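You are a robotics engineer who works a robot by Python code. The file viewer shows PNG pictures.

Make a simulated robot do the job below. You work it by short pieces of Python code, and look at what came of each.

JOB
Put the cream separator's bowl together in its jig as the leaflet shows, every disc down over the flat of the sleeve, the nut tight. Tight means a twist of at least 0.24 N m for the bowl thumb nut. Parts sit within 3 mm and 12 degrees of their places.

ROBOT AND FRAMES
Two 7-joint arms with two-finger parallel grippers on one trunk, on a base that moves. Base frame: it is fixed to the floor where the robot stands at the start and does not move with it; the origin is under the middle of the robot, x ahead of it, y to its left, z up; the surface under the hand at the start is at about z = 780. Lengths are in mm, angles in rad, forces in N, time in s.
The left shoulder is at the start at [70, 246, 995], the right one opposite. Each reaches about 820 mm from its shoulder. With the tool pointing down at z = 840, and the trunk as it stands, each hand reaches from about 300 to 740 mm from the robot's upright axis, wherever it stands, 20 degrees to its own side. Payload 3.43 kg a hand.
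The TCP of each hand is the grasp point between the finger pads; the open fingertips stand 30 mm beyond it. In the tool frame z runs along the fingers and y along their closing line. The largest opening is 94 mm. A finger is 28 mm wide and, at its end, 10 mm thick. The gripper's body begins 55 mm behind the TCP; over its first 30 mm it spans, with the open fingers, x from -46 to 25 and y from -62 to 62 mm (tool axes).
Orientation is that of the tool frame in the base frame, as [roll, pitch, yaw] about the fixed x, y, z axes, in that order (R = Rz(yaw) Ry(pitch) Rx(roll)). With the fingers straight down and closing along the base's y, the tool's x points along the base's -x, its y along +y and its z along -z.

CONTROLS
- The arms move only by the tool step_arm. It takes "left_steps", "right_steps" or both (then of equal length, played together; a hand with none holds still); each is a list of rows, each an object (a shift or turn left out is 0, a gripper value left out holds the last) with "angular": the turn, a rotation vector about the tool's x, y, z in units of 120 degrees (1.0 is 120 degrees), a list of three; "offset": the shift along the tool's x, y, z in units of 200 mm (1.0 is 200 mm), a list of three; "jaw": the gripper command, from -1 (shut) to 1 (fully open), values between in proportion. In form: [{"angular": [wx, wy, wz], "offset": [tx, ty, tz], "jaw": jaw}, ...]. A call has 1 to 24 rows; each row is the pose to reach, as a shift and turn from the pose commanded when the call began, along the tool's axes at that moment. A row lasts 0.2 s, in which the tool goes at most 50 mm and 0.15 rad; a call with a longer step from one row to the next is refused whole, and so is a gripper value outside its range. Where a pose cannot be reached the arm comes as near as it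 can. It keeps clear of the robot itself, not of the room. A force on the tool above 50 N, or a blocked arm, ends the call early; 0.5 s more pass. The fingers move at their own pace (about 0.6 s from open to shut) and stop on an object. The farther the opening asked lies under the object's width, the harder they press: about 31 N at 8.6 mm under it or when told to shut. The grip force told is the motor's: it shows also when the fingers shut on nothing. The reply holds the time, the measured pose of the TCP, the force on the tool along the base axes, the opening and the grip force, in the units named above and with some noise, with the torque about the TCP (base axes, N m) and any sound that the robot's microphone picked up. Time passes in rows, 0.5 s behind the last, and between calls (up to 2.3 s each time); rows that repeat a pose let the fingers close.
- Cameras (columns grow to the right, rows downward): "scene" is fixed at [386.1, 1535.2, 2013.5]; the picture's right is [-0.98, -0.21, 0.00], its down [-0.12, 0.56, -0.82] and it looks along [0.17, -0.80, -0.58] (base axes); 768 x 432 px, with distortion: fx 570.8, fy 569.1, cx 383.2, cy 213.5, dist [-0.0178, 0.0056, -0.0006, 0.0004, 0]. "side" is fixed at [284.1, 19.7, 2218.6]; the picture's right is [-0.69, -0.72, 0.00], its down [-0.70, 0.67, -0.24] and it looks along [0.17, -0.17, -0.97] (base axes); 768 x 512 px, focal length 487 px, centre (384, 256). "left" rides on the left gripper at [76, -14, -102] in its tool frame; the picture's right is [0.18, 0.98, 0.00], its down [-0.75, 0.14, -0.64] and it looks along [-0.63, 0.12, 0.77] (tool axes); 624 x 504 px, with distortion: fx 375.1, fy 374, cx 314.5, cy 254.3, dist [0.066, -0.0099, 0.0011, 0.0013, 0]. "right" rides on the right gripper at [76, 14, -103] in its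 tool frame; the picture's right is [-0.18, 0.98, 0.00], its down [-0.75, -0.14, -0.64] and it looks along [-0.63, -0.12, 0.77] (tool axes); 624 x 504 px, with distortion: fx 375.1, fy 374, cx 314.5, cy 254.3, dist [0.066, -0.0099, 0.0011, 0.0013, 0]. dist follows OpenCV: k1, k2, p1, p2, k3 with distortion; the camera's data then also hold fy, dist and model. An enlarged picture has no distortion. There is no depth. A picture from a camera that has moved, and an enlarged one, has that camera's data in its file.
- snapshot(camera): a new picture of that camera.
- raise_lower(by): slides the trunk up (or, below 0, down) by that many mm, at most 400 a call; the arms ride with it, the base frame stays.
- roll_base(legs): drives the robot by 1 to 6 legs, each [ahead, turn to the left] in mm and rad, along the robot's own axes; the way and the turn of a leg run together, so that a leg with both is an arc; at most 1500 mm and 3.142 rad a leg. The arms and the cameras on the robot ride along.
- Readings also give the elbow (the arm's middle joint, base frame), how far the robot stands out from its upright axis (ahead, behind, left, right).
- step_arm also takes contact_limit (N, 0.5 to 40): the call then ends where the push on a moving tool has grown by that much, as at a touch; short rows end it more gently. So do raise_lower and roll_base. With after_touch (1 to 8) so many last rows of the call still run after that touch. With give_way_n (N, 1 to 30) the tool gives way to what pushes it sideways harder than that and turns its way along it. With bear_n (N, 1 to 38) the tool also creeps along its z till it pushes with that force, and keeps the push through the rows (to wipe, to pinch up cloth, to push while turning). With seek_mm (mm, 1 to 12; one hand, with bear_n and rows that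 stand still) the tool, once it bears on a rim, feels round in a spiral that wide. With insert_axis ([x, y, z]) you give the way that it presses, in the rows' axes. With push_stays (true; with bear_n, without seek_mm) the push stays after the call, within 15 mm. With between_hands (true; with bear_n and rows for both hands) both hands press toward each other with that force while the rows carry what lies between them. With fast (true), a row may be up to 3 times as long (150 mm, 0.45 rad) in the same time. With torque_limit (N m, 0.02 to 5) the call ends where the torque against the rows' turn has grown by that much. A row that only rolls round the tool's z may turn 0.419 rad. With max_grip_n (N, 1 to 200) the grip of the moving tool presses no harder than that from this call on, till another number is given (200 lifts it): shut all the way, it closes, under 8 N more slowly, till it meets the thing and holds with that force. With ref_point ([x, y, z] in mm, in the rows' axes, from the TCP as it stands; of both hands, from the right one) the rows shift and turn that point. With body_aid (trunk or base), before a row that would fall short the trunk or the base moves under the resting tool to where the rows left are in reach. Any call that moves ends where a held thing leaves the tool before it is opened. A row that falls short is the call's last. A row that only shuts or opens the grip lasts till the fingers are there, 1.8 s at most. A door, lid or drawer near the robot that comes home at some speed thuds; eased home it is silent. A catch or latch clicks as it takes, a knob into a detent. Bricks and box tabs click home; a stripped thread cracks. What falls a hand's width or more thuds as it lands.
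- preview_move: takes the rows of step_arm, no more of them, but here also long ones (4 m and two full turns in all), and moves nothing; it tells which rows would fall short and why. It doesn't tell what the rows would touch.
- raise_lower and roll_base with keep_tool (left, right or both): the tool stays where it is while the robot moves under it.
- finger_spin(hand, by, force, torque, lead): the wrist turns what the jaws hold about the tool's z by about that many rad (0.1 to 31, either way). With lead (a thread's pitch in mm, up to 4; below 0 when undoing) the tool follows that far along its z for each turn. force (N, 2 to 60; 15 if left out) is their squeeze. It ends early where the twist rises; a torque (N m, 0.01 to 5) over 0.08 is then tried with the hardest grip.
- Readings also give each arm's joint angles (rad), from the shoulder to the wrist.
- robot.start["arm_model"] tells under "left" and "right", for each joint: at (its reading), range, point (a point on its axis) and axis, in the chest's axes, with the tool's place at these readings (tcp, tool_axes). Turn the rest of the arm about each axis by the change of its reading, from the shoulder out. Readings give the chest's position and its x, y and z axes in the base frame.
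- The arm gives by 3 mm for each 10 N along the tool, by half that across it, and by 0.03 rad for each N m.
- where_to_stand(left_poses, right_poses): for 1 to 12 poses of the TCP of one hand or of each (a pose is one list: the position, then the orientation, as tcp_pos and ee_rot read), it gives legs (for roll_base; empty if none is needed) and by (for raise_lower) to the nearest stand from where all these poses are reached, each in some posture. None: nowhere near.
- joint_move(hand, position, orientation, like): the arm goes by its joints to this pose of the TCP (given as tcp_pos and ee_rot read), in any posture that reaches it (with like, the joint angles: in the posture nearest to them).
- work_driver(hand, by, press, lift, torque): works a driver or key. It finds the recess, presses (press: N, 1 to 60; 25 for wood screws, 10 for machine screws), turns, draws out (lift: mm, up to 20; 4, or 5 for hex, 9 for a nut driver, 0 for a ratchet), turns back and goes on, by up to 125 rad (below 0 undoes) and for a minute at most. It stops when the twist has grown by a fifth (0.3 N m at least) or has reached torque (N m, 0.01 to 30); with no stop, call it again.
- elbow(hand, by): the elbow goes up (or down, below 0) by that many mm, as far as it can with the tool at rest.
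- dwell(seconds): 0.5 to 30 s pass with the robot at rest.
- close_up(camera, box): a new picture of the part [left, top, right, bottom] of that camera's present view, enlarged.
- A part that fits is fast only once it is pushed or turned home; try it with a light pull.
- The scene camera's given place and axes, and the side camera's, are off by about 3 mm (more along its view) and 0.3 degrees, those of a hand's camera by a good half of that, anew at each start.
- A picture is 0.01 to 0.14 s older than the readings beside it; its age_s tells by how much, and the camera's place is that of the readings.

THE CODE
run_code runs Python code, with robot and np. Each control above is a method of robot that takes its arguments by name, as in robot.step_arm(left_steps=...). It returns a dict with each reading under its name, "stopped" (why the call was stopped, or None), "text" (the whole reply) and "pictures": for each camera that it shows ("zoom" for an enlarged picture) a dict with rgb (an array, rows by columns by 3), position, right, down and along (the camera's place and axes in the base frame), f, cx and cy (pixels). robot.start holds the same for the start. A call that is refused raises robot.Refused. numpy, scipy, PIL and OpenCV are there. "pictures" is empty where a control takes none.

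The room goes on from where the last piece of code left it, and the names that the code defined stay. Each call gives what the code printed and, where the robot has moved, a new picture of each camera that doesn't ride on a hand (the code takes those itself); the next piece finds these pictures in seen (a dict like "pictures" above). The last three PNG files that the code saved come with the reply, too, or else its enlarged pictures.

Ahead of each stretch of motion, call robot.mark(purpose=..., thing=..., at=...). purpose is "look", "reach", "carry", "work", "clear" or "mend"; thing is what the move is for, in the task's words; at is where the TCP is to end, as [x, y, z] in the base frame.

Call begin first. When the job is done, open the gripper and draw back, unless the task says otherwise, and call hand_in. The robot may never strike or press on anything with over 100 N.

Request:
begin()

```text
The code runs in /workdir/runs/start0.
time_s: 0.0
left_tcp_pos: [553.0, 229.3, 1074.2]
left_ee_rot: [-3.14, 0.0, -3.141]
left_force: [0.9, 0.0, 0.2]
left_ft_torque: [0.02, -0.02, 0.03]
left_width: 93.9
left_grasp_force: 0.1
left_joint angles: [2.707, 0.044, 0.112, 1.175, 0.506, -1.864, 0.679]
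left_elbow: [219.0, 258.2, 1241.6]
right_tcp_pos: [375.6, -197.0, 984.1]
right_ee_rot: [-3.141, 0.002, -3.138]
right_force: [-0.4, 0.6, 0.8]
right_ft_torque: [0.0, 0.04, 0.0]
right_width: 94.1
right_grasp_force: 0.1
right_joint angles: [2.96, 0.74, 0.623, 2.129, -0.213, -1.663, 1.326]
right_elbow: [132.4, -430.3, 1210.5]
trunk travel left (down, up): [-575.0, 265.0]
robot x, y, heading: [1.3, 1.6, 0.003]
stands out: [612.0, 272.0, 309.0, 506.0]
chest position: [-0.1, 0.2, 996.0]
chest axes: [[1.0, 0.0, -0.0001], [0.0, 1.0, 0.0], [0.0001, 0.0, 1.0]]
at 0 s; pictures: scene, side
```

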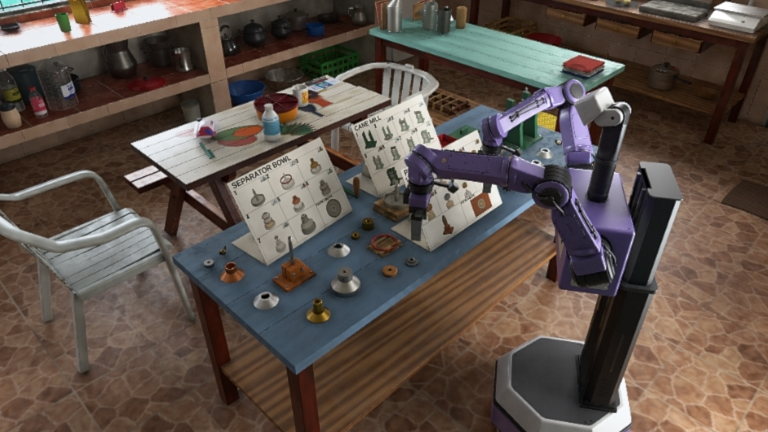

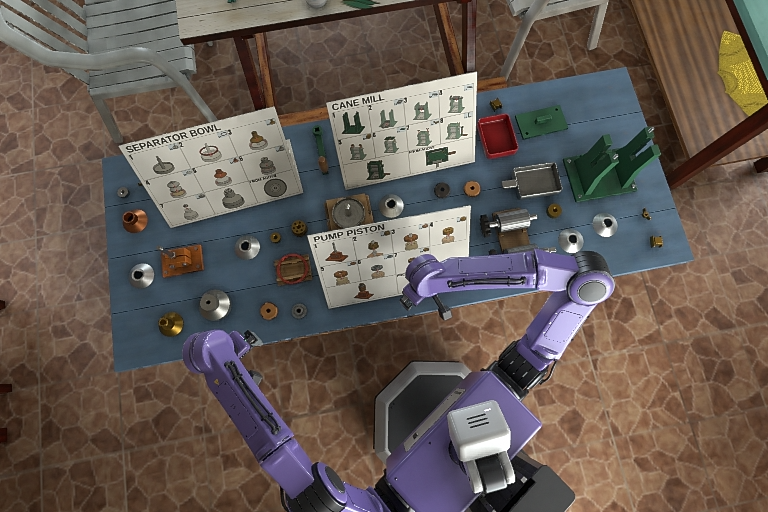

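```python
from PIL import Image
def save(p,name):
    Image.fromarray(p['rgb']).save(name)
r=robot.close_up(camera='side',box=[115,100,315,235]); print(r['text']); save(r['pictures']['zoom'],'a.png')
r=robot.close_up(camera='scene',box=[215,130,365,270]); save(r['pictures']['zoom'],'b.png')
print({k:v for k,v in r['pictures']['zoom'].items() if k!='rgb'}, r['pictures']['zoom']['rgb'].shape)
print(robot.start.keys())
print(robot.start['arm_model'])
r=robot.close_up(camera='side',box=[100,170,340,350]); save(r['pictures']['zoom'],'c.png')
```

```text
3.79 times; it has an f, cx and cy of its own
{'position': array([ 386.1, 1535.2, 2013.5]), 'right': array([-0.9776, -0.2104,  0.    ]), 'down': array([-0.1211,  0.5625, -0.8179]), 'along': array([ 0.1721, -0.7996, -0.5754]), 'f': 1766.2, 'cx': 672.8, 'cy': 259.3, 'age_s': 0.021} (435, 768, 3)
dict_keys(['stopped', 'text', 'time_s', 'left_tcp_pos', 'left_ee_rot', 'left_force', 'left_ft_torque', 'left_width', 'left_grasp_force', 'left_joint angles', 'left_elbow', 'right_tcp_pos', 'right_ee_rot', 'right_force', 'right_ft_torque', 'right_width', 'right_grasp_force', 'right_joint angles', 'right_elbow', 'trunk travel left (down, up)', 'robot x, y, heading', 'stands out', 'chest position', 'chest axes', 'pictures', 'arm_model'])
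{'left': {'at': [2.70753, 0.04381, 0.11118, 1.1753, 0.50667, -1.86488, 0.67876], 'range': [[-1.15192, 2.96706], [-0.40143, 2.56563], [-2.56563, 2.56563], [0.03491, 2.51327], [-2.86234, 2.86234], [-2.86234, 2.86234], [-3.00197, 3.00197]], 'point': [[69.9, 177.1, 0.1], [69.9, 246.3, 0.1], [106.4, 250.1, 78.8], [218.3, 255.7, 250.3], [326.1, 249.0, 276.3], [552.6, 229.6, 269.0], [552.6, 229.6, 214.0]], 'axis': [[0.0, -1.0, 0.0], [-0.9073, 0.0, 0.4205], [-0.4201, -0.0438, -0.9064], [0.0824, 0.9929, -0.0861], [-0.9958, 0.0855, 0.0324], [-0.5439, -0.6741, 0.4999], [-0.0005, -0.0001, 1.0]], 'slides': [False, False, False, False, False, False, False], 'tcp': [552.6, 229.6, 79.0], 'tool_axes': [[-1.0, 0.0, -0.0005], [0.0, 1.0, 0.0001], [0.0005, 0.0001, -1.0]]}, 'right': {'at': [2.96008, 0.74019, 0.62326, 2.12878, -0.21293, -1.66347, 1.32575], 'range': [[-1.15192, 2.96706], [-0.40143, 2.56563], [-2.56563, 2.56563], [0.03491, 2.51327], [-2.86234, 2.86234], [-2.86234, 2.86234], [-3.00197, 3.00197]], 'point': [[69.9, -177.0, 0.1], [69.9, -246.2, 0.1], [81.4, -304.8, 63.2], [134.2, -428.7, 217.5], [222.7, -361.6, 220.3], [374.4, -197.2, 179.2], [374.5, -197.2, 124.2]], 'axis': [[0.0, -1.0, 0.0], [0.9836, 0.0, -0.1804], [0.1332, -0.6744, 0.7262], [-0.4754, 0.5995, 0.6439], [0.6672, 0.7227, -0.1803], [0.841, -0.2089, -0.4991], [0.0012, -0.0004, -1.0]], 'slides': [False, False, False, False, False, False, False], 'tcp': [374.6, -197.3, -10.8], 'tool_axes': [[-1.0, -0.0017, -0.0012], [-0.0017, 1.0, -0.0004], [0.0012, -0.0004, -1.0]]}}
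at 0 s; pictures: a.png, b.png, c.png
```

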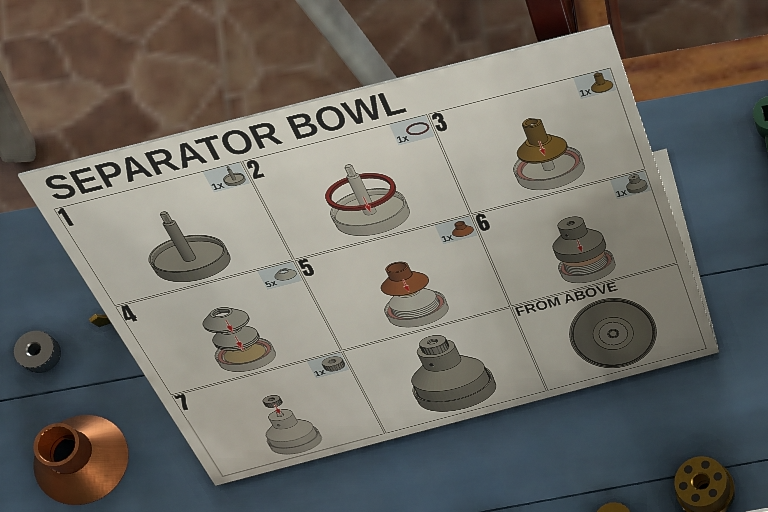

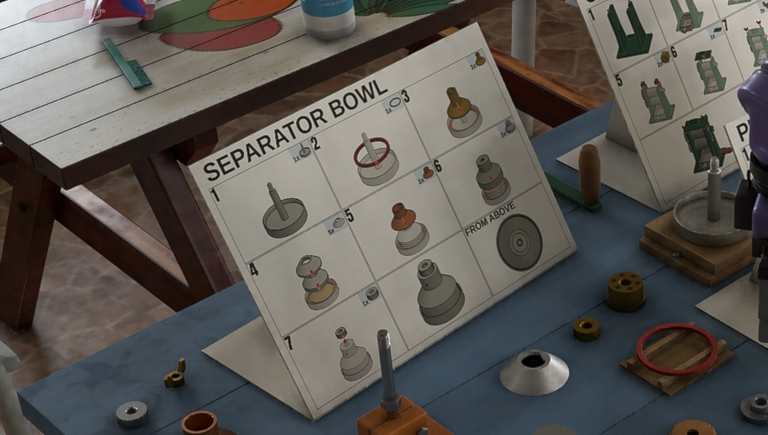

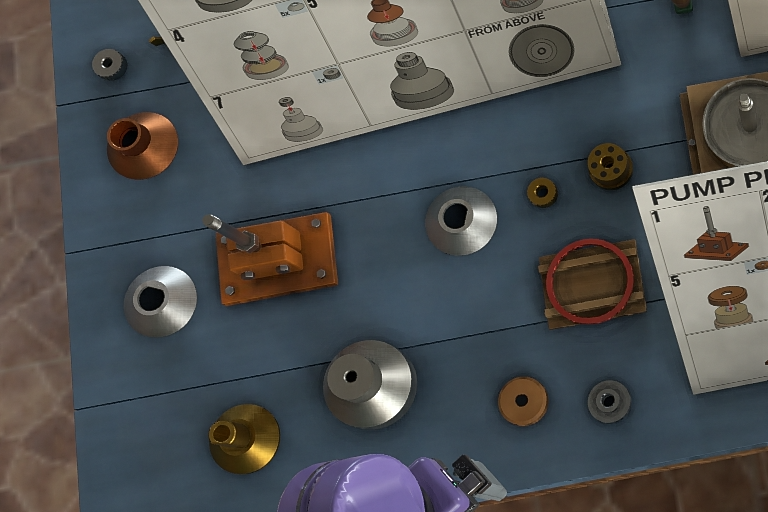

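```python
for n,b in zip('abc',[[125,135,225,205],[195,115,295,185],[160,165,260,232]]):
    r=robot.close_up(camera='side',box=b); print(r['text']); save(r['pictures']['zoom'],n+'.png')
```

```text
7.31 times; it has an f, cx and cy of its own
7.31 times; it has an f, cx and cy of its own
7.64 times; it has an f, cx and cy of its own
at 0 s; pictures: a.png, b.png, c.png
```

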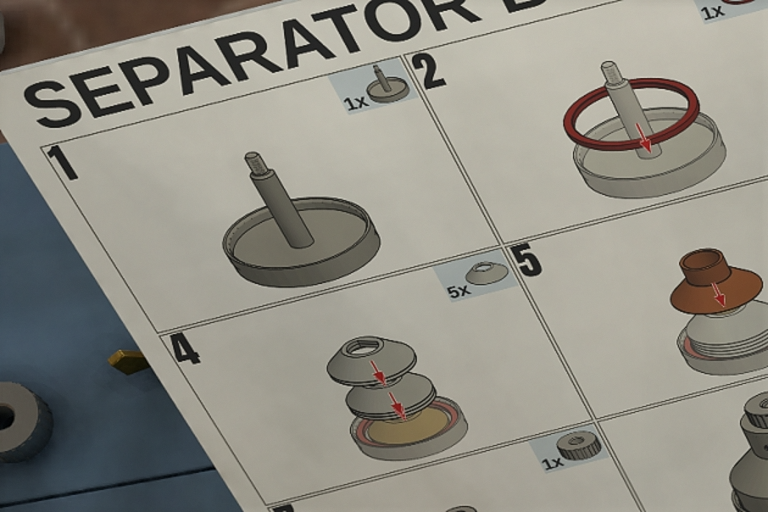

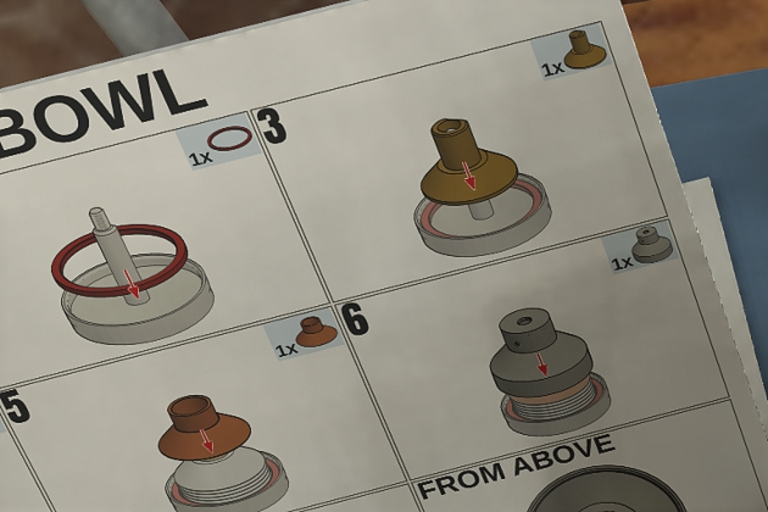

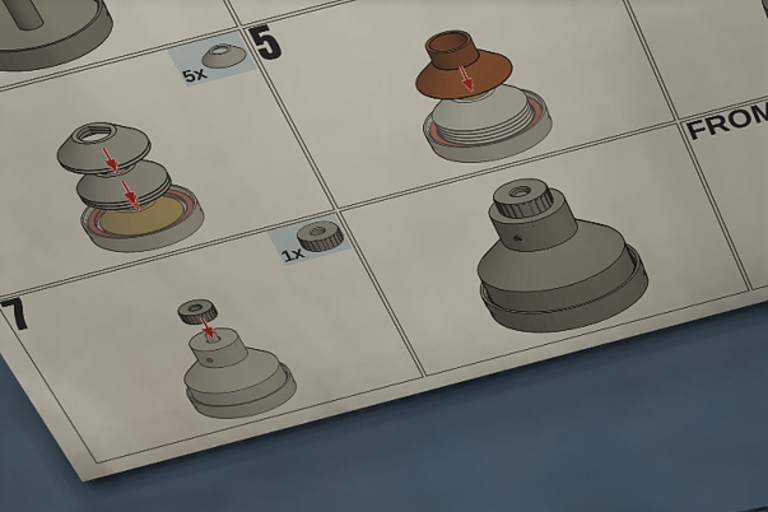

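```python
for n,b in zip('abc',[[300,160,440,260],[470,160,690,290],[290,190,490,320]]):
    r=robot.close_up(camera='side',box=b); print(r['text']); save(r['pictures']['zoom'],n+'.png')
```

```text
5.12 times; it has an f, cx and cy of its own
3.49 times; it has an f, cx and cy of its own
3.84 times; it has an f, cx and cy of its own
at 0 s; pictures: a.png, b.png, c.png
```

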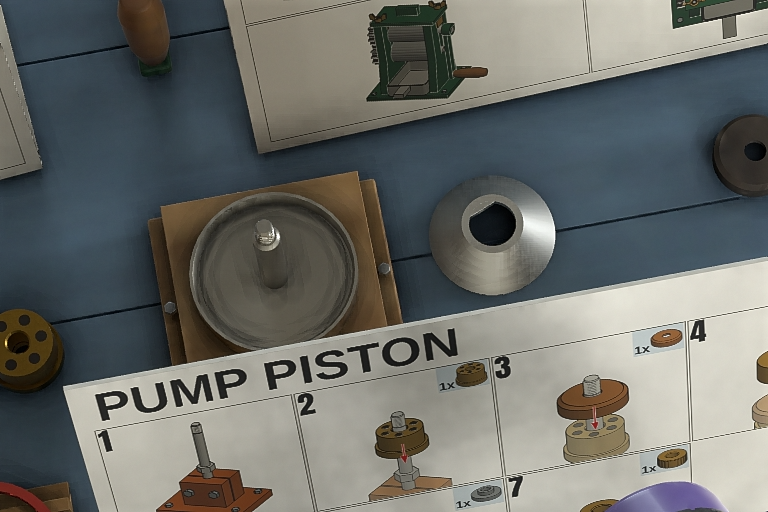

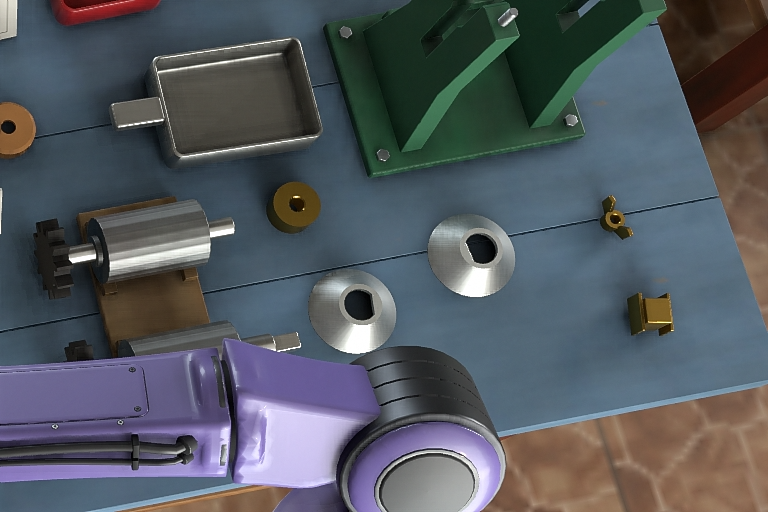

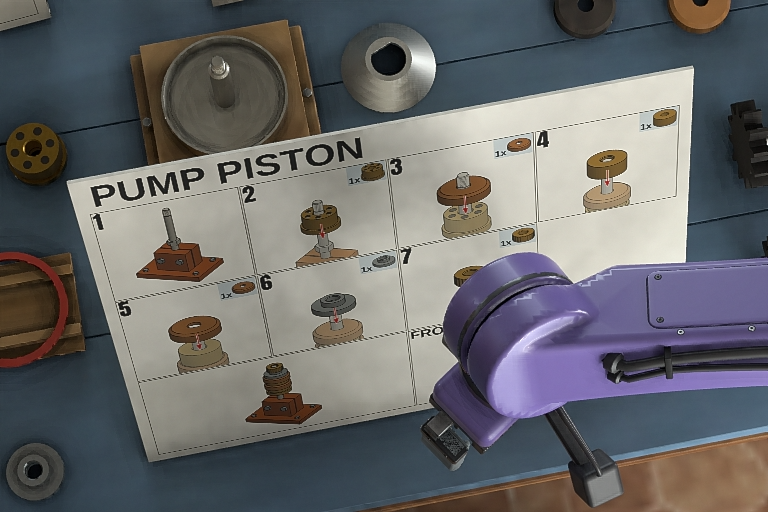

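```python
import cv2
from scipy.spatial.transform import Rotation as Rot
np.set_printoptions(precision=2,suppress=True,linewidth=160)
def ray(p,u,v):
    x=(u-p['cx'])/p['f']; y=(v-p['cy'])/p.get('fy',p['f'])
    if p.get('dist') is not None:
        K=np.array([[p['f'],0,p['cx']],[0,p.get('fy',p['f']),p['cy']],[0,0,1.]])
        x,y=cv2.undistortPoints(np.array([[[u,v]]],float),K,np.array(p['dist'],float))[0,0]
    d=np.array(p['along'])+x*np.array(p['right'])+y*np.array(p['down'])
    return np.array(p['position'],float),d/np.linalg.norm(d)
def onz(p,u,v,z):
    o,d=ray(p,u,v); return o+d*(z-o[2])/d[2]
def proj(p,X):
    X=np.atleast_2d(np.array(X,float))-np.array(p['position'])
    M=np.array([p['right'],p['down'],p['along']]).T
    c=np.linalg.solve(M,X.T).T
    x=c[:,0]/c[:,2]; y=c[:,1]/c[:,2]
    if p.get('dist') is not None:
        k1,k2,p1,p2,k3=p['dist']; r2=x*x+y*y; s=1+k1*r2+k2*r2*r2+k3*r2**3
        x,y=x*s+2*p1*x*y+p2*(r2+2*x*x), y*s+p1*(r2+2*y*y)+2*p2*x*y
    return np.c_[p['cx']+p['f']*x,p['cy']+p.get('fy',p['f'])*y]
def tri(*obs):
    A=np.zeros((3,3));b=np.zeros(3);rs=[]
    for p,u,v in obs:
        o,d=ray(p,u,v);P=np.eye(3)-np.outer(d,d);A+=P;b+=P@o;rs.append((P,o))
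    X=np.linalg.solve(A,b)
    return X,[round(float(np.linalg.norm(P@(X-o))),1) for P,o in rs]
def zoom(cam,box,name=None):
    p=robot.close_up(camera=cam,box=[int(round(b)) for b in box])['pictures']['zoom']
    if name: save(p,name)
    return p
S0=robot.start['pictures']['side']; C0=robot.start['pictures']['scene']
print({k:v for k,v in S0.items() if k!='rgb'});print({k:v for k,v in C0.items() if k!='rgb'})
ca=zoom('scene',[190,235,350,325],'a.png')
cb=zoom('scene',[320,170,480,260],'b.png')
cc=zoom('scene',[290,225,450,315],'c.png')
```

```text
{'position': array([ 284.1,   19.7, 2218.6]), 'right': array([-0.69, -0.72,  0.  ]), 'down': array([-0.7 ,  0.67, -0.24]), 'along': array([ 0.17, -0.17, -0.97]), 'f': 487.3, 'cx': 384.0, 'cy': 256.0, 'age_s': 0.047}
{'position': array([ 386.1, 1535.2, 2013.5]), 'right': array([-0.98, -0.21,  0.  ]), 'down': array([-0.12,  0.56, -0.82]), 'along': array([ 0.17, -0.8 , -0.58]), 'f': 570.8, 'cx': 383.2, 'cy': 213.5, 'fy': 569.1, 'dist': array([-0.02,  0.01, -0.  ,  0.  ,  0.  ]), 'model': 'radial', 'age_s': 0.021}
at 0 s; pictures: a.png, b.png, c.png
```

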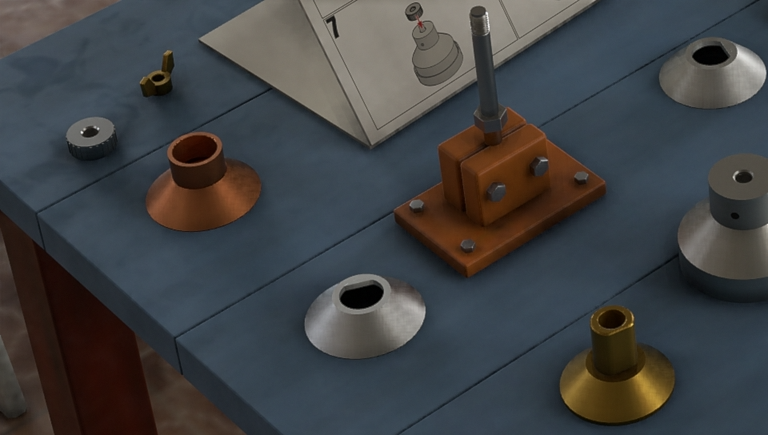

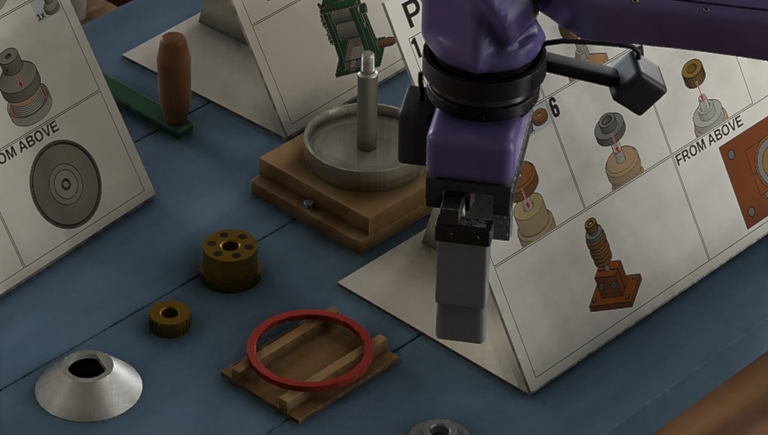

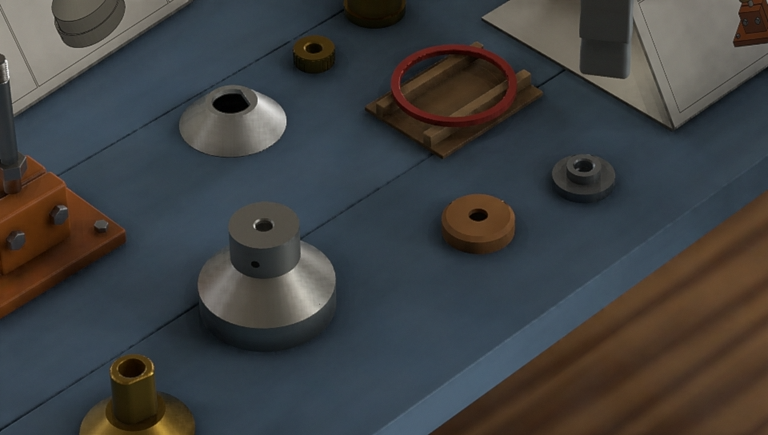

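```python
np.set_printoptions(precision=3,suppress=True,linewidth=160)
sp={'base':(349,210),'ring':(292,268),'sleeve':(171,324),'d1':(142,275),'d2':(247,246),'d3':(392,206),'d4':(571,240),'d5':(605,225),'top':(134,220),'hood':(214,304),'nut':(123,192)}
ZS={};ZC={}
for k,(u,v) in sp.items():
    ZS[k]=zoom('side',[u-33,v-22,u+33,v+22])
    X=onz(S0,u,v,800 if k!='base' else 850)
    uc,vc=proj(C0,X)[0]
    ZC[k]=zoom('scene',[uc-40,vc-24,uc+40,vc+21])
    print(k,X,uc,vc)
def two(k,name):
    a=ZS[k]['rgb'];b=ZC[k]['rgb']
    Image.fromarray(np.vstack([a,b])).save(name)
two('base','a.png');two('ring','b.png');two('sleeve','c.png')
```

```text
base [ 700.269 -237.877  850.   ] 400.78184781375273 191.2301469356673
ring [700.072  -0.696 800.   ] 387.8780525370906 239.51928068273276
sleeve [818.815 361.693 800.   ] 324.5080508237362 306.53944386123595
d1 [993.451 333.983 800.   ] 272.9579227092398 291.9046203085769
d2 [845.238  51.976 800.   ] 343.44368724176115 243.23364392743954
d3 [ 633.101 -351.34   800.   ] 422.6628205972682 188.55404225570192
d4 [ 179.448 -665.019  800.   ] 539.7766844434584 161.80822791097347
d5 [ 138.636 -775.653  800.   ] 549.0461426521247 150.4861982453591
top [1147.924  247.247  800.   ] 237.98445187984507 267.20332585405964
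hood [777.598 235.026 800.   ] 348.7019107089892 280.8501068799827
nut [1244.892  216.619  800.   ] 214.69639725139308 257.3561647942861
at 0 s; pictures: a.png, b.png, c.png
```

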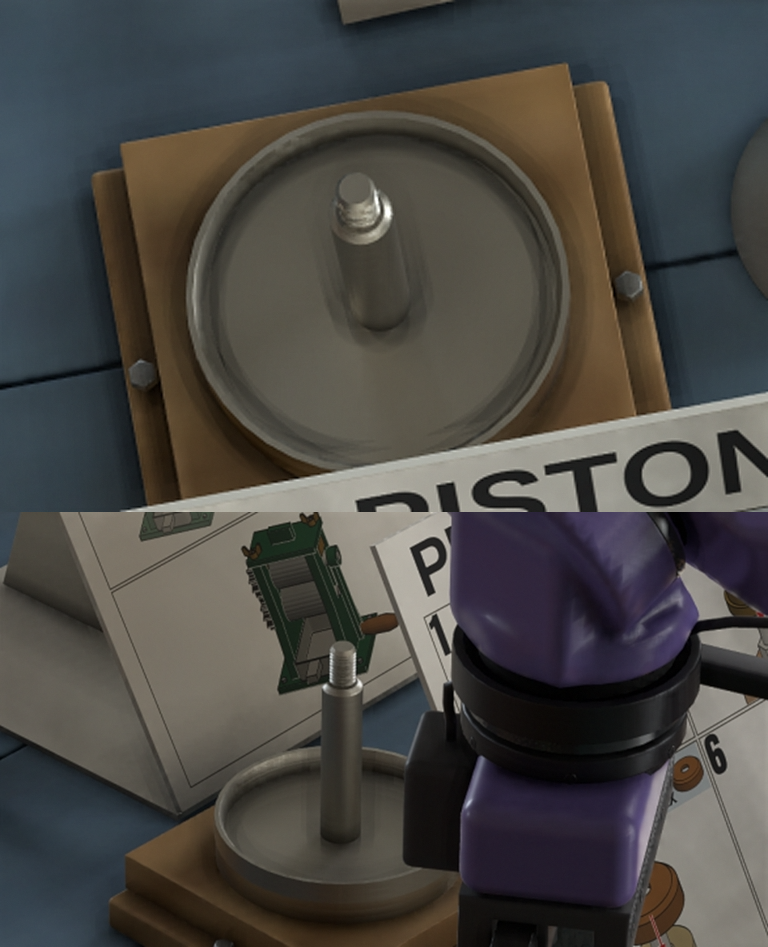

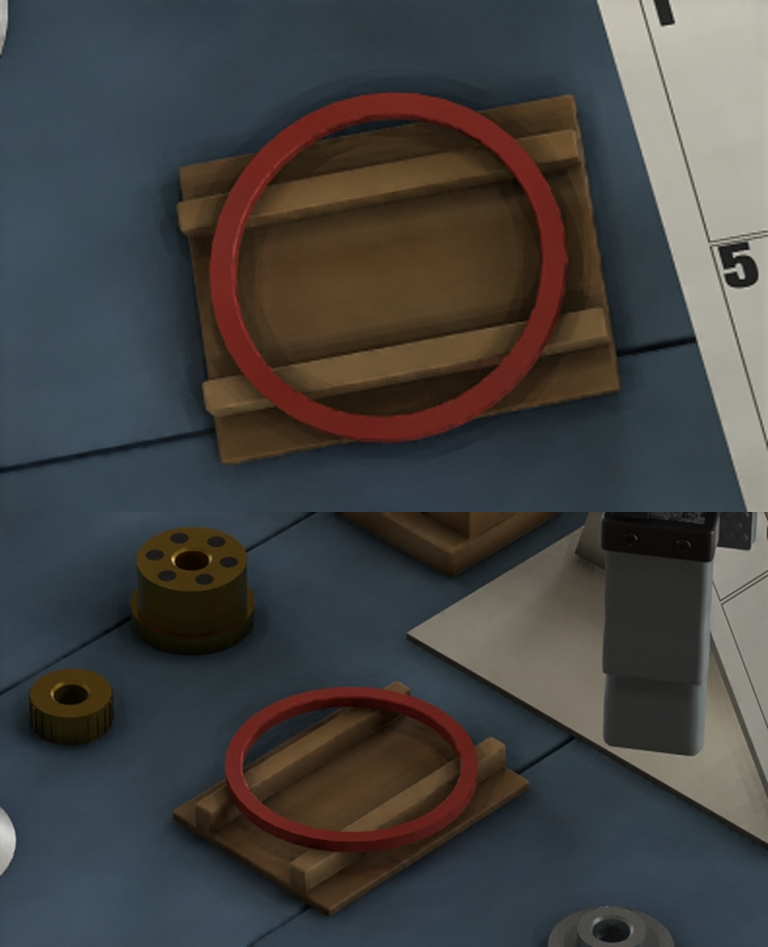

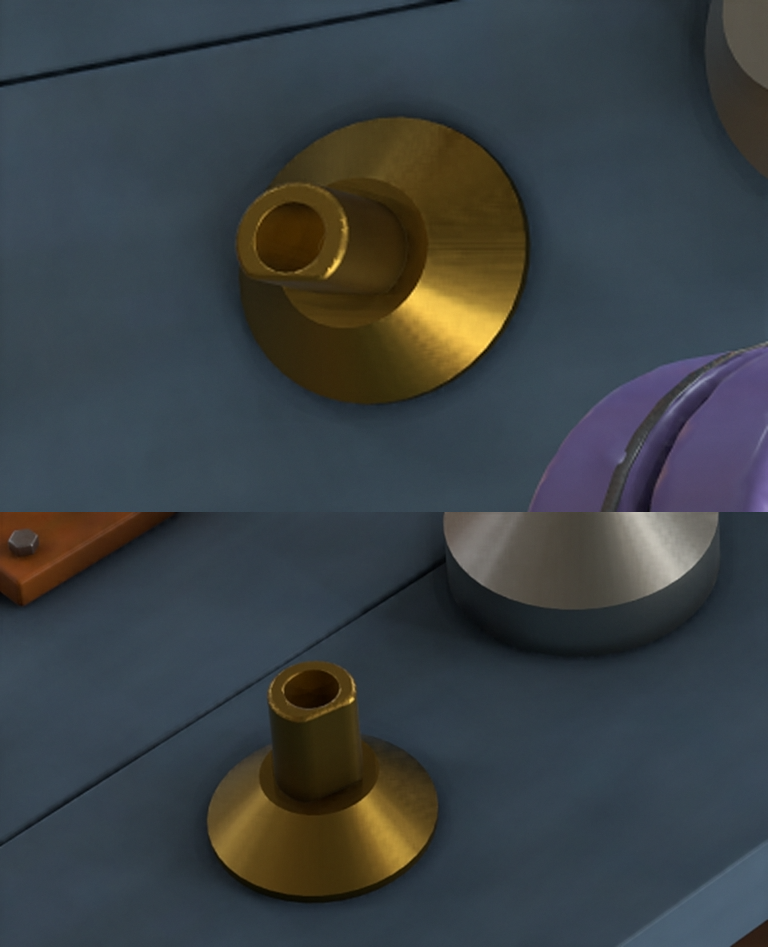

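```python
two('d1','a.png');two('d2','b.png');two('d3','c.png')
```

```text
at 0 s; pictures: a.png, b.png, c.png
```

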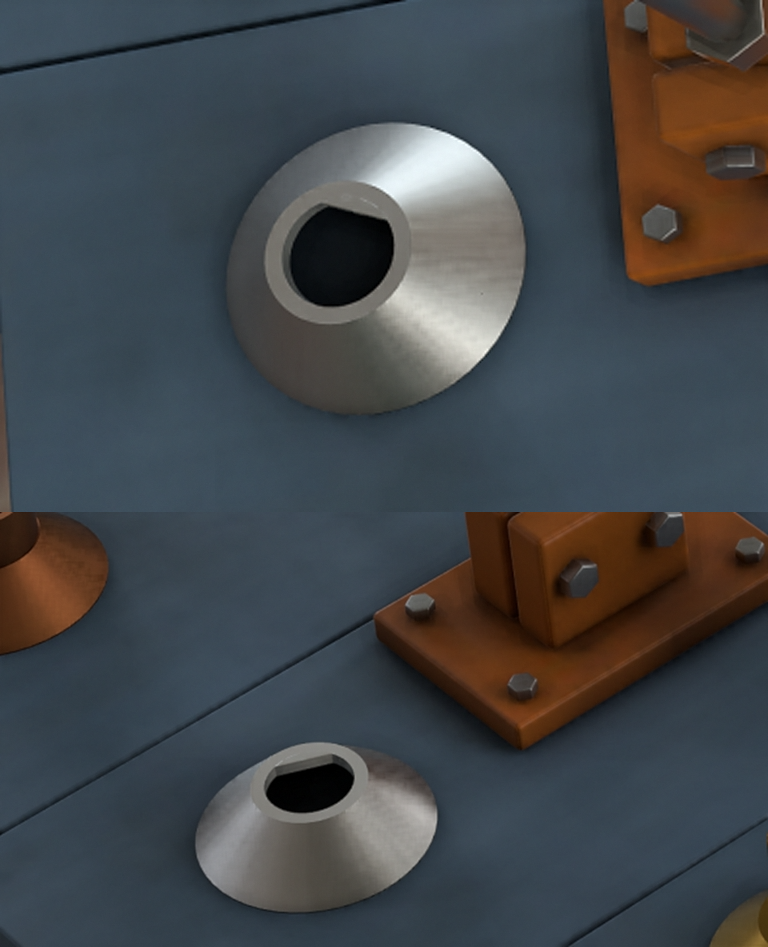

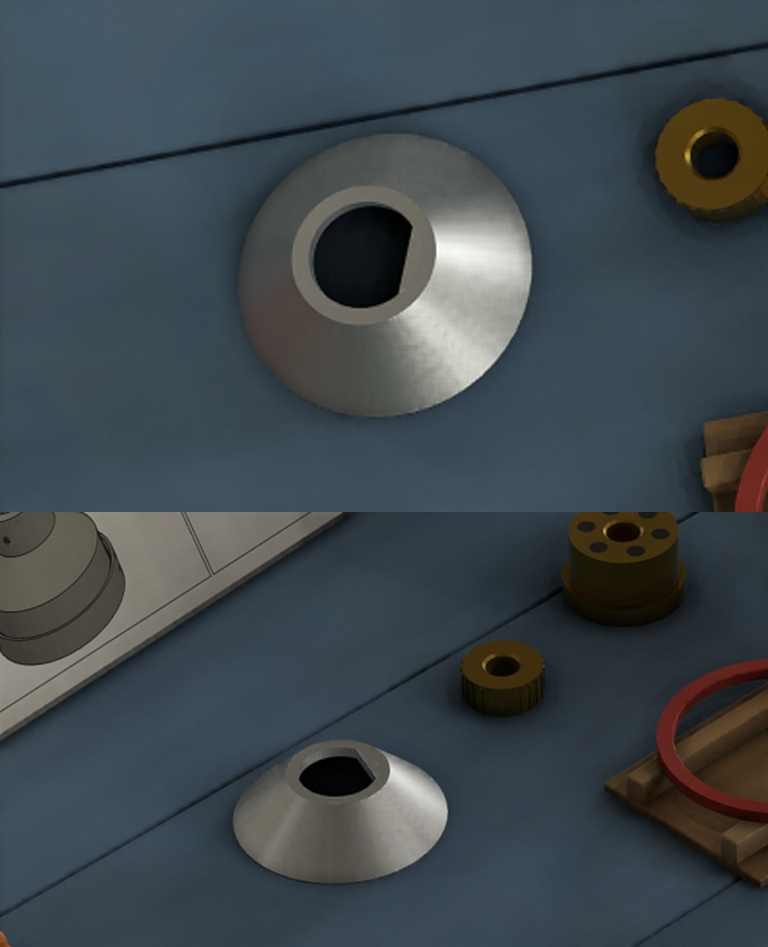

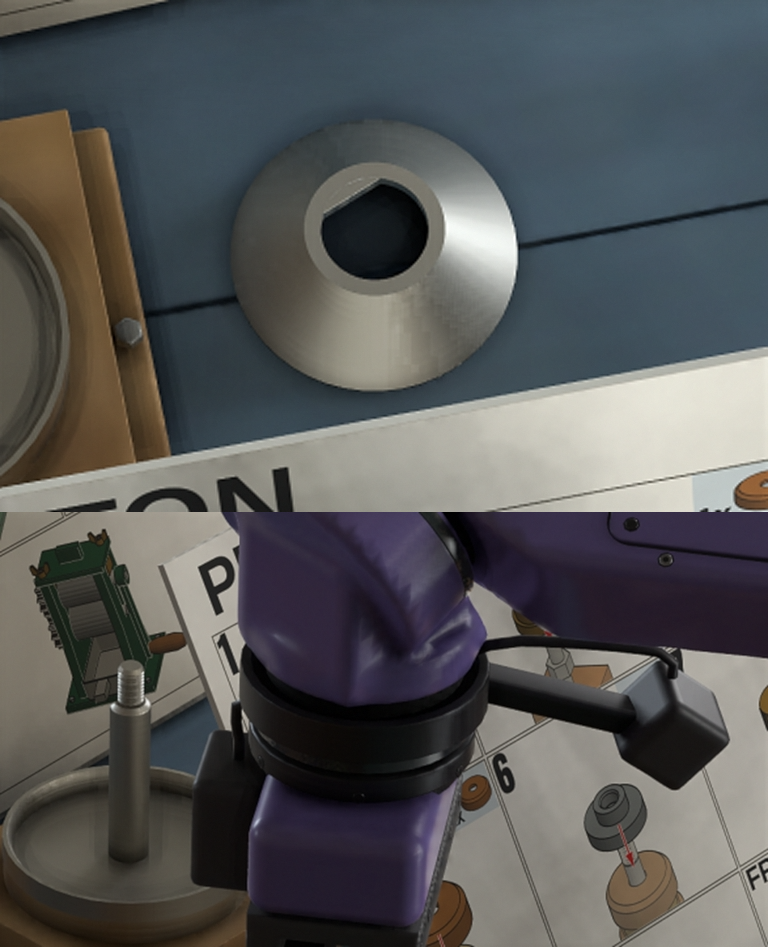

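```python
two('top','a.png');two('hood','b.png');two('nut','c.png')
```

```text
at 0 s; pictures: a.png, b.png, c.png
```

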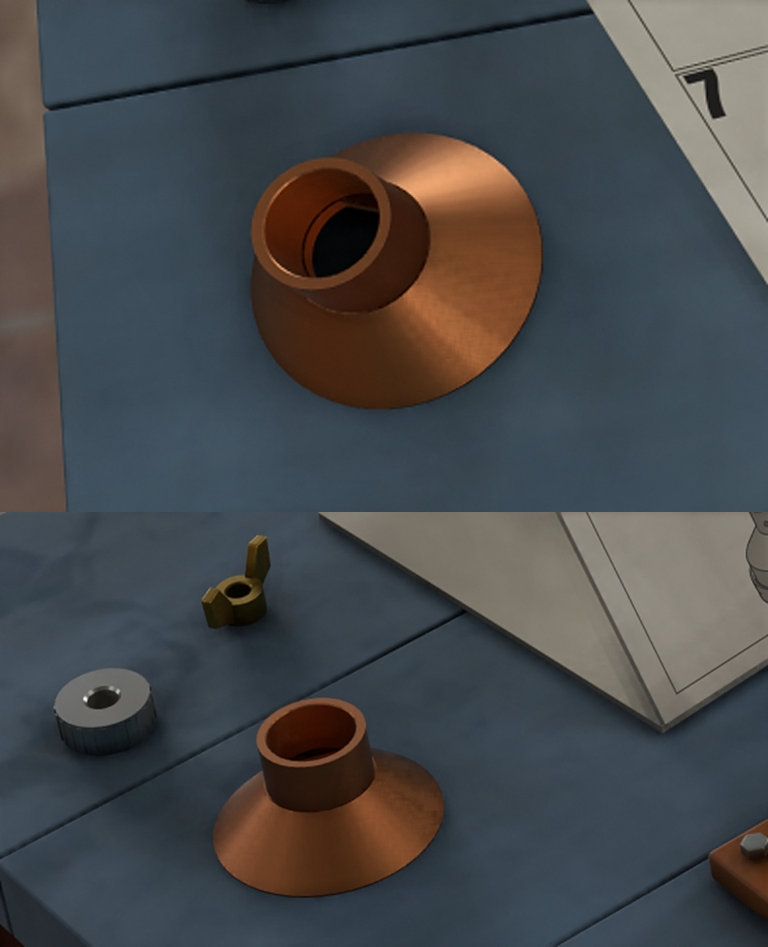

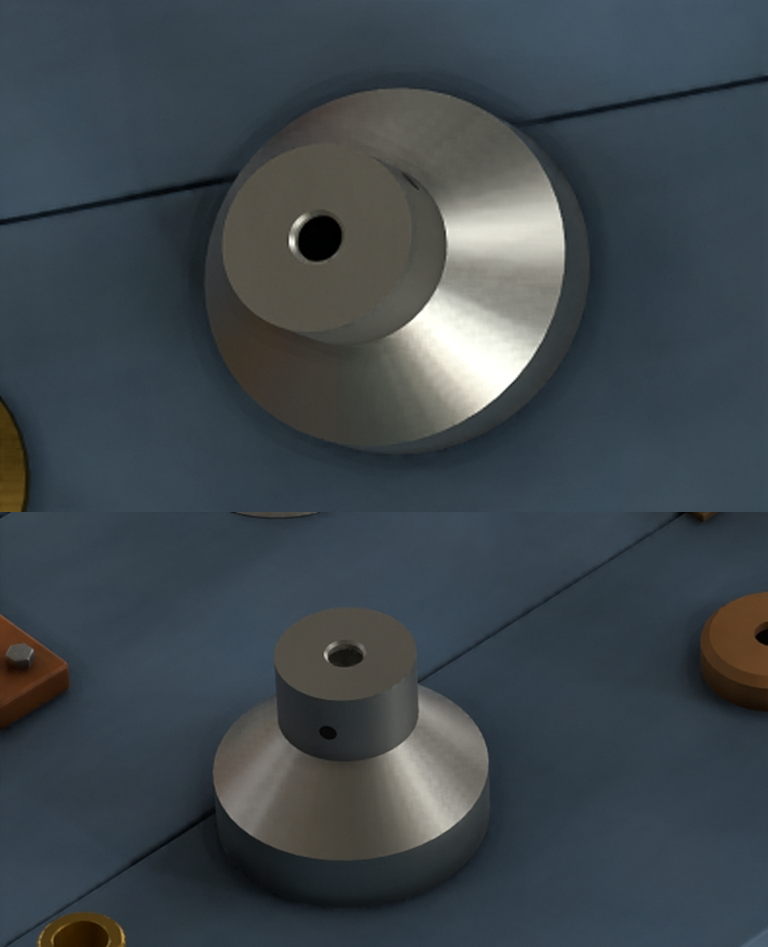

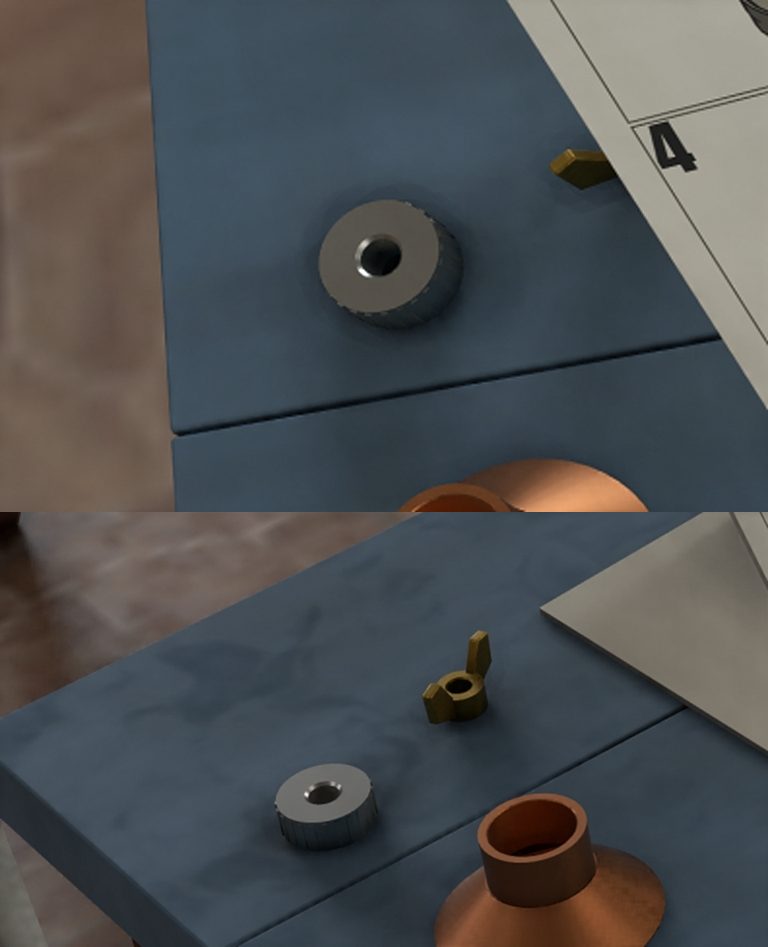

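```python
two('d4','a.png');two('d5','b.png')
```

```text
at 0 s; pictures: a.png, b.png
```

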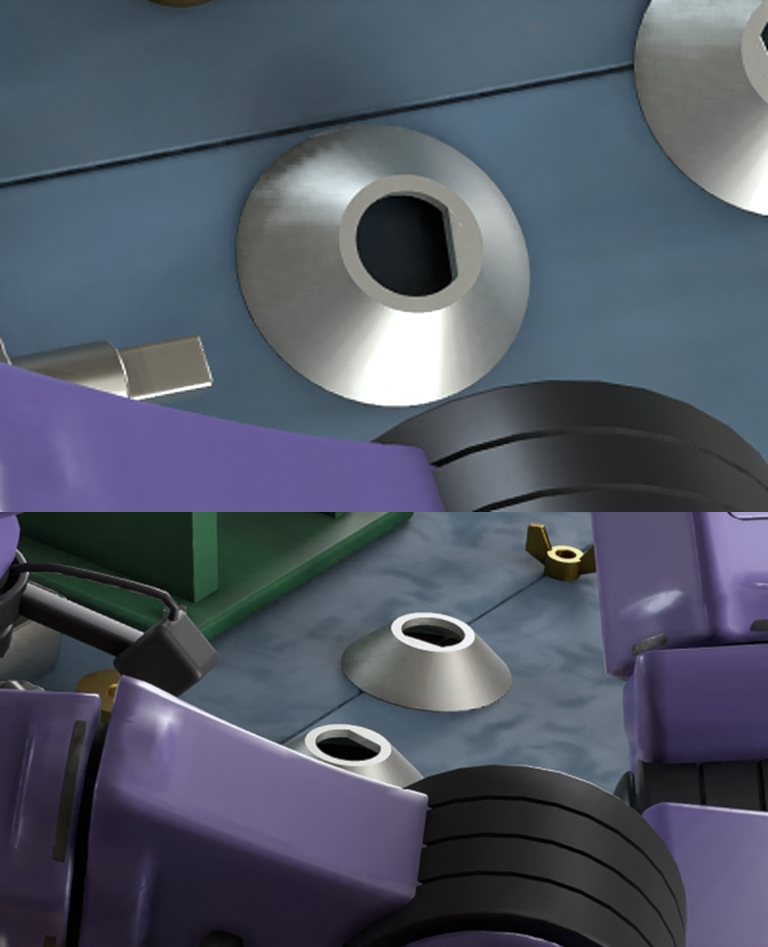

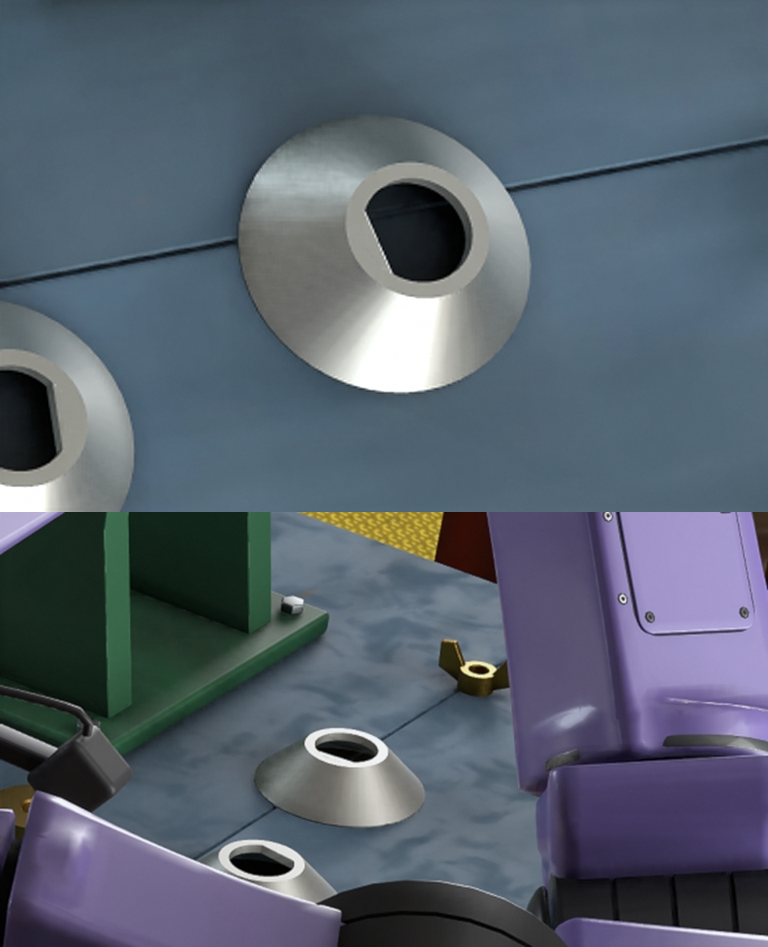

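```python
def T(k,s,c): 
    X,e=tri((ZS[k],*s),(ZC[k],c[0],c[1]-512)); return X,e
F={
'spindle_top':('base',(356,188),(342,648)),
'spindle_sh':('base',(362,214),(342,688)),
'spindle_foot':('base',(380,304),(340,830)),
'jig_corner':('base',(121,144),(125,856)),
'ring_top':('ring',(387,265),(351,764)),
'cradle_c1':('ring',(222,463),(329,911)),
'cradle_c2':('ring',(619,389),(528,783)),
'sleeve_top':('sleeve',(290,237),(312,689)),
'sleeve_sh':('sleeve',(353,253),(319,773)),
'sleeve_bot':('sleeve',(383,260),(323,816)),
'd1_top':('d1',(338,252),(310,783)),
'd1_bot':('d1',(376,268),(316,827)),
'd2_top':('d2',(364,255),(338,772)),
'd2_bot':('d2',(385,275),(340,816)),
'top_top':('top',(321,223),(312,733)),
'top_bot':('top',(397,271),(329,820)),
'hood_top':('hood',(316,236),(345,654)),
'hood_sh':('hood',(385,267),(351,771)),
'nut_top':('nut',(379,256),(323,793)),
'd4_top':('d4',(411,243),(348,745)),
'd5_top':('d5',(417,230),(346,747)),
'd5_bot':('d5',(384,254),(339,785)),
}
P={}
for n,(k,s,c) in F.items():
    X,e=T(k,s,c);P[n]=X;print(n,X,e)
def width(k,u1,u2,v,z): return np.linalg.norm(onz(ZS[k],u1,v,z)-onz(ZS[k],u2,v,z))
print('ring',width('ring',210,566,265,P['ring_top'][2]),width('ring',234,543,265,P['ring_top'][2]))
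print('base',width('base',187,570,292,830),width('base',196,561,292,830))
print('spindle',width('base',333,392,214,P['spindle_sh'][2]),width('base',338,376,188,P['spindle_top'][2]))
print('sleeve',width('sleeve',236,348,237,P['sleeve_top'][2]),width('sleeve',256,325,237,P['sleeve_top'][2]),width('sleeve',239,527,260,783))
print('disc',width('d2',238,532,275,781),width('d2',292,436,255,P['d2_top'][2]),width('d3',321,429,229,P['d2_top'][2]))
print('top',width('top',251,391,223,P['top_top'][2]),width('top',252,542,271,781))
print('hood',width('hood',222,411,236,P['hood_top'][2]),width('hood',205,565,267,P['hood_sh'][2]),width('hood',298,342,236,P['hood_top'][2]))
print('nut',width('nut',319,439,256,P['nut_top'][2]))
```

```text
spindle_top [ 711.429 -237.647  891.283] [5.6, 5.6]
spindle_sh [ 711.125 -237.546  873.116] [5.6, 5.6]
spindle_foot [ 710.488 -236.509  807.438] [6.0, 6.0]
jig_corner [ 794.626 -219.808  794.141] [5.4, 5.4]
ring_top [707.012  -0.01  785.812] [4.9, 4.9]
cradle_c1 [701.332  65.359 770.72 ] [4.6, 4.6]
cradle_c2 [645.071 -21.838 770.549] [5.2, 5.2]
sleeve_top [833.2   369.836 824.336] [3.6, 3.6]
sleeve_sh [833.243 369.951 788.283] [3.8, 3.8]
sleeve_bot [833.375 370.077 769.687] [3.5, 3.5]
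d1_top [1012.861  345.167  786.808] [3.3, 3.3]
d1_bot [1012.946  345.13   767.059] [3.7, 3.7]
d2_top [859.198  55.883 786.619] [4.5, 4.5]
d2_bot [859.298  55.928 766.318] [4.6, 4.6]
top_top [1167.61   253.202  804.944] [3.3, 3.3]
top_bot [1167.44   253.207  765.573] [3.7, 3.7]
hood_top [783.879 238.277 838.037] [3.9, 3.9]
hood_sh [783.715 238.669 787.441] [3.9, 3.9]
nut_top [1265.787  221.188  776.852] [3.5, 3.5]
d4_top [ 184.174 -678.096  789.722] [8.1, 8.1]
d5_top [ 144.921 -793.374  789.882] [8.7, 8.7]
d5_bot [ 144.791 -793.174  769.946] [8.9, 8.9]
ring 92.06554240843441 79.91082192192752
base 98.76293611005791 94.12133597955925
spindle 14.793120219706443 9.410054767559934
sleeve 27.44479058468751 16.907951342352195 72.59421490074885
disc 77.10802669180131 37.65251994889149 28.860369369180876
top 36.67532889651272 77.0926592975266
hood 46.31434092091421 91.33034482343119 10.782174605927143
nut 32.48333919607747
at 0 s; pictures: none, as the robot has not moved
```

```python
for n,(u,v) in {'tabFL':(115,372),'tabFR':(693,260),'tabBL':(103,157),'tabBR':(627,68)}.items():
    print(n,onz(S0,u,v,770))
sA=zoom('side',[290,190,490,320]); 
cA=zoom('scene',[380,130,540,260],'a.png')
cB=zoom('scene',[320,80,480,220],'b.png')
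sB=zoom('side',[270,60,500,213],'c.png')
```

```text
tabFL [833.058 571.022 770.   ]
tabFR [-123.269 -899.508  770.   ]
tabBL [1407.138  194.875  770.   ]
tabBR [  442.018 -1275.712   770.   ]
at 0 s; pictures: a.png, b.png, c.png
```

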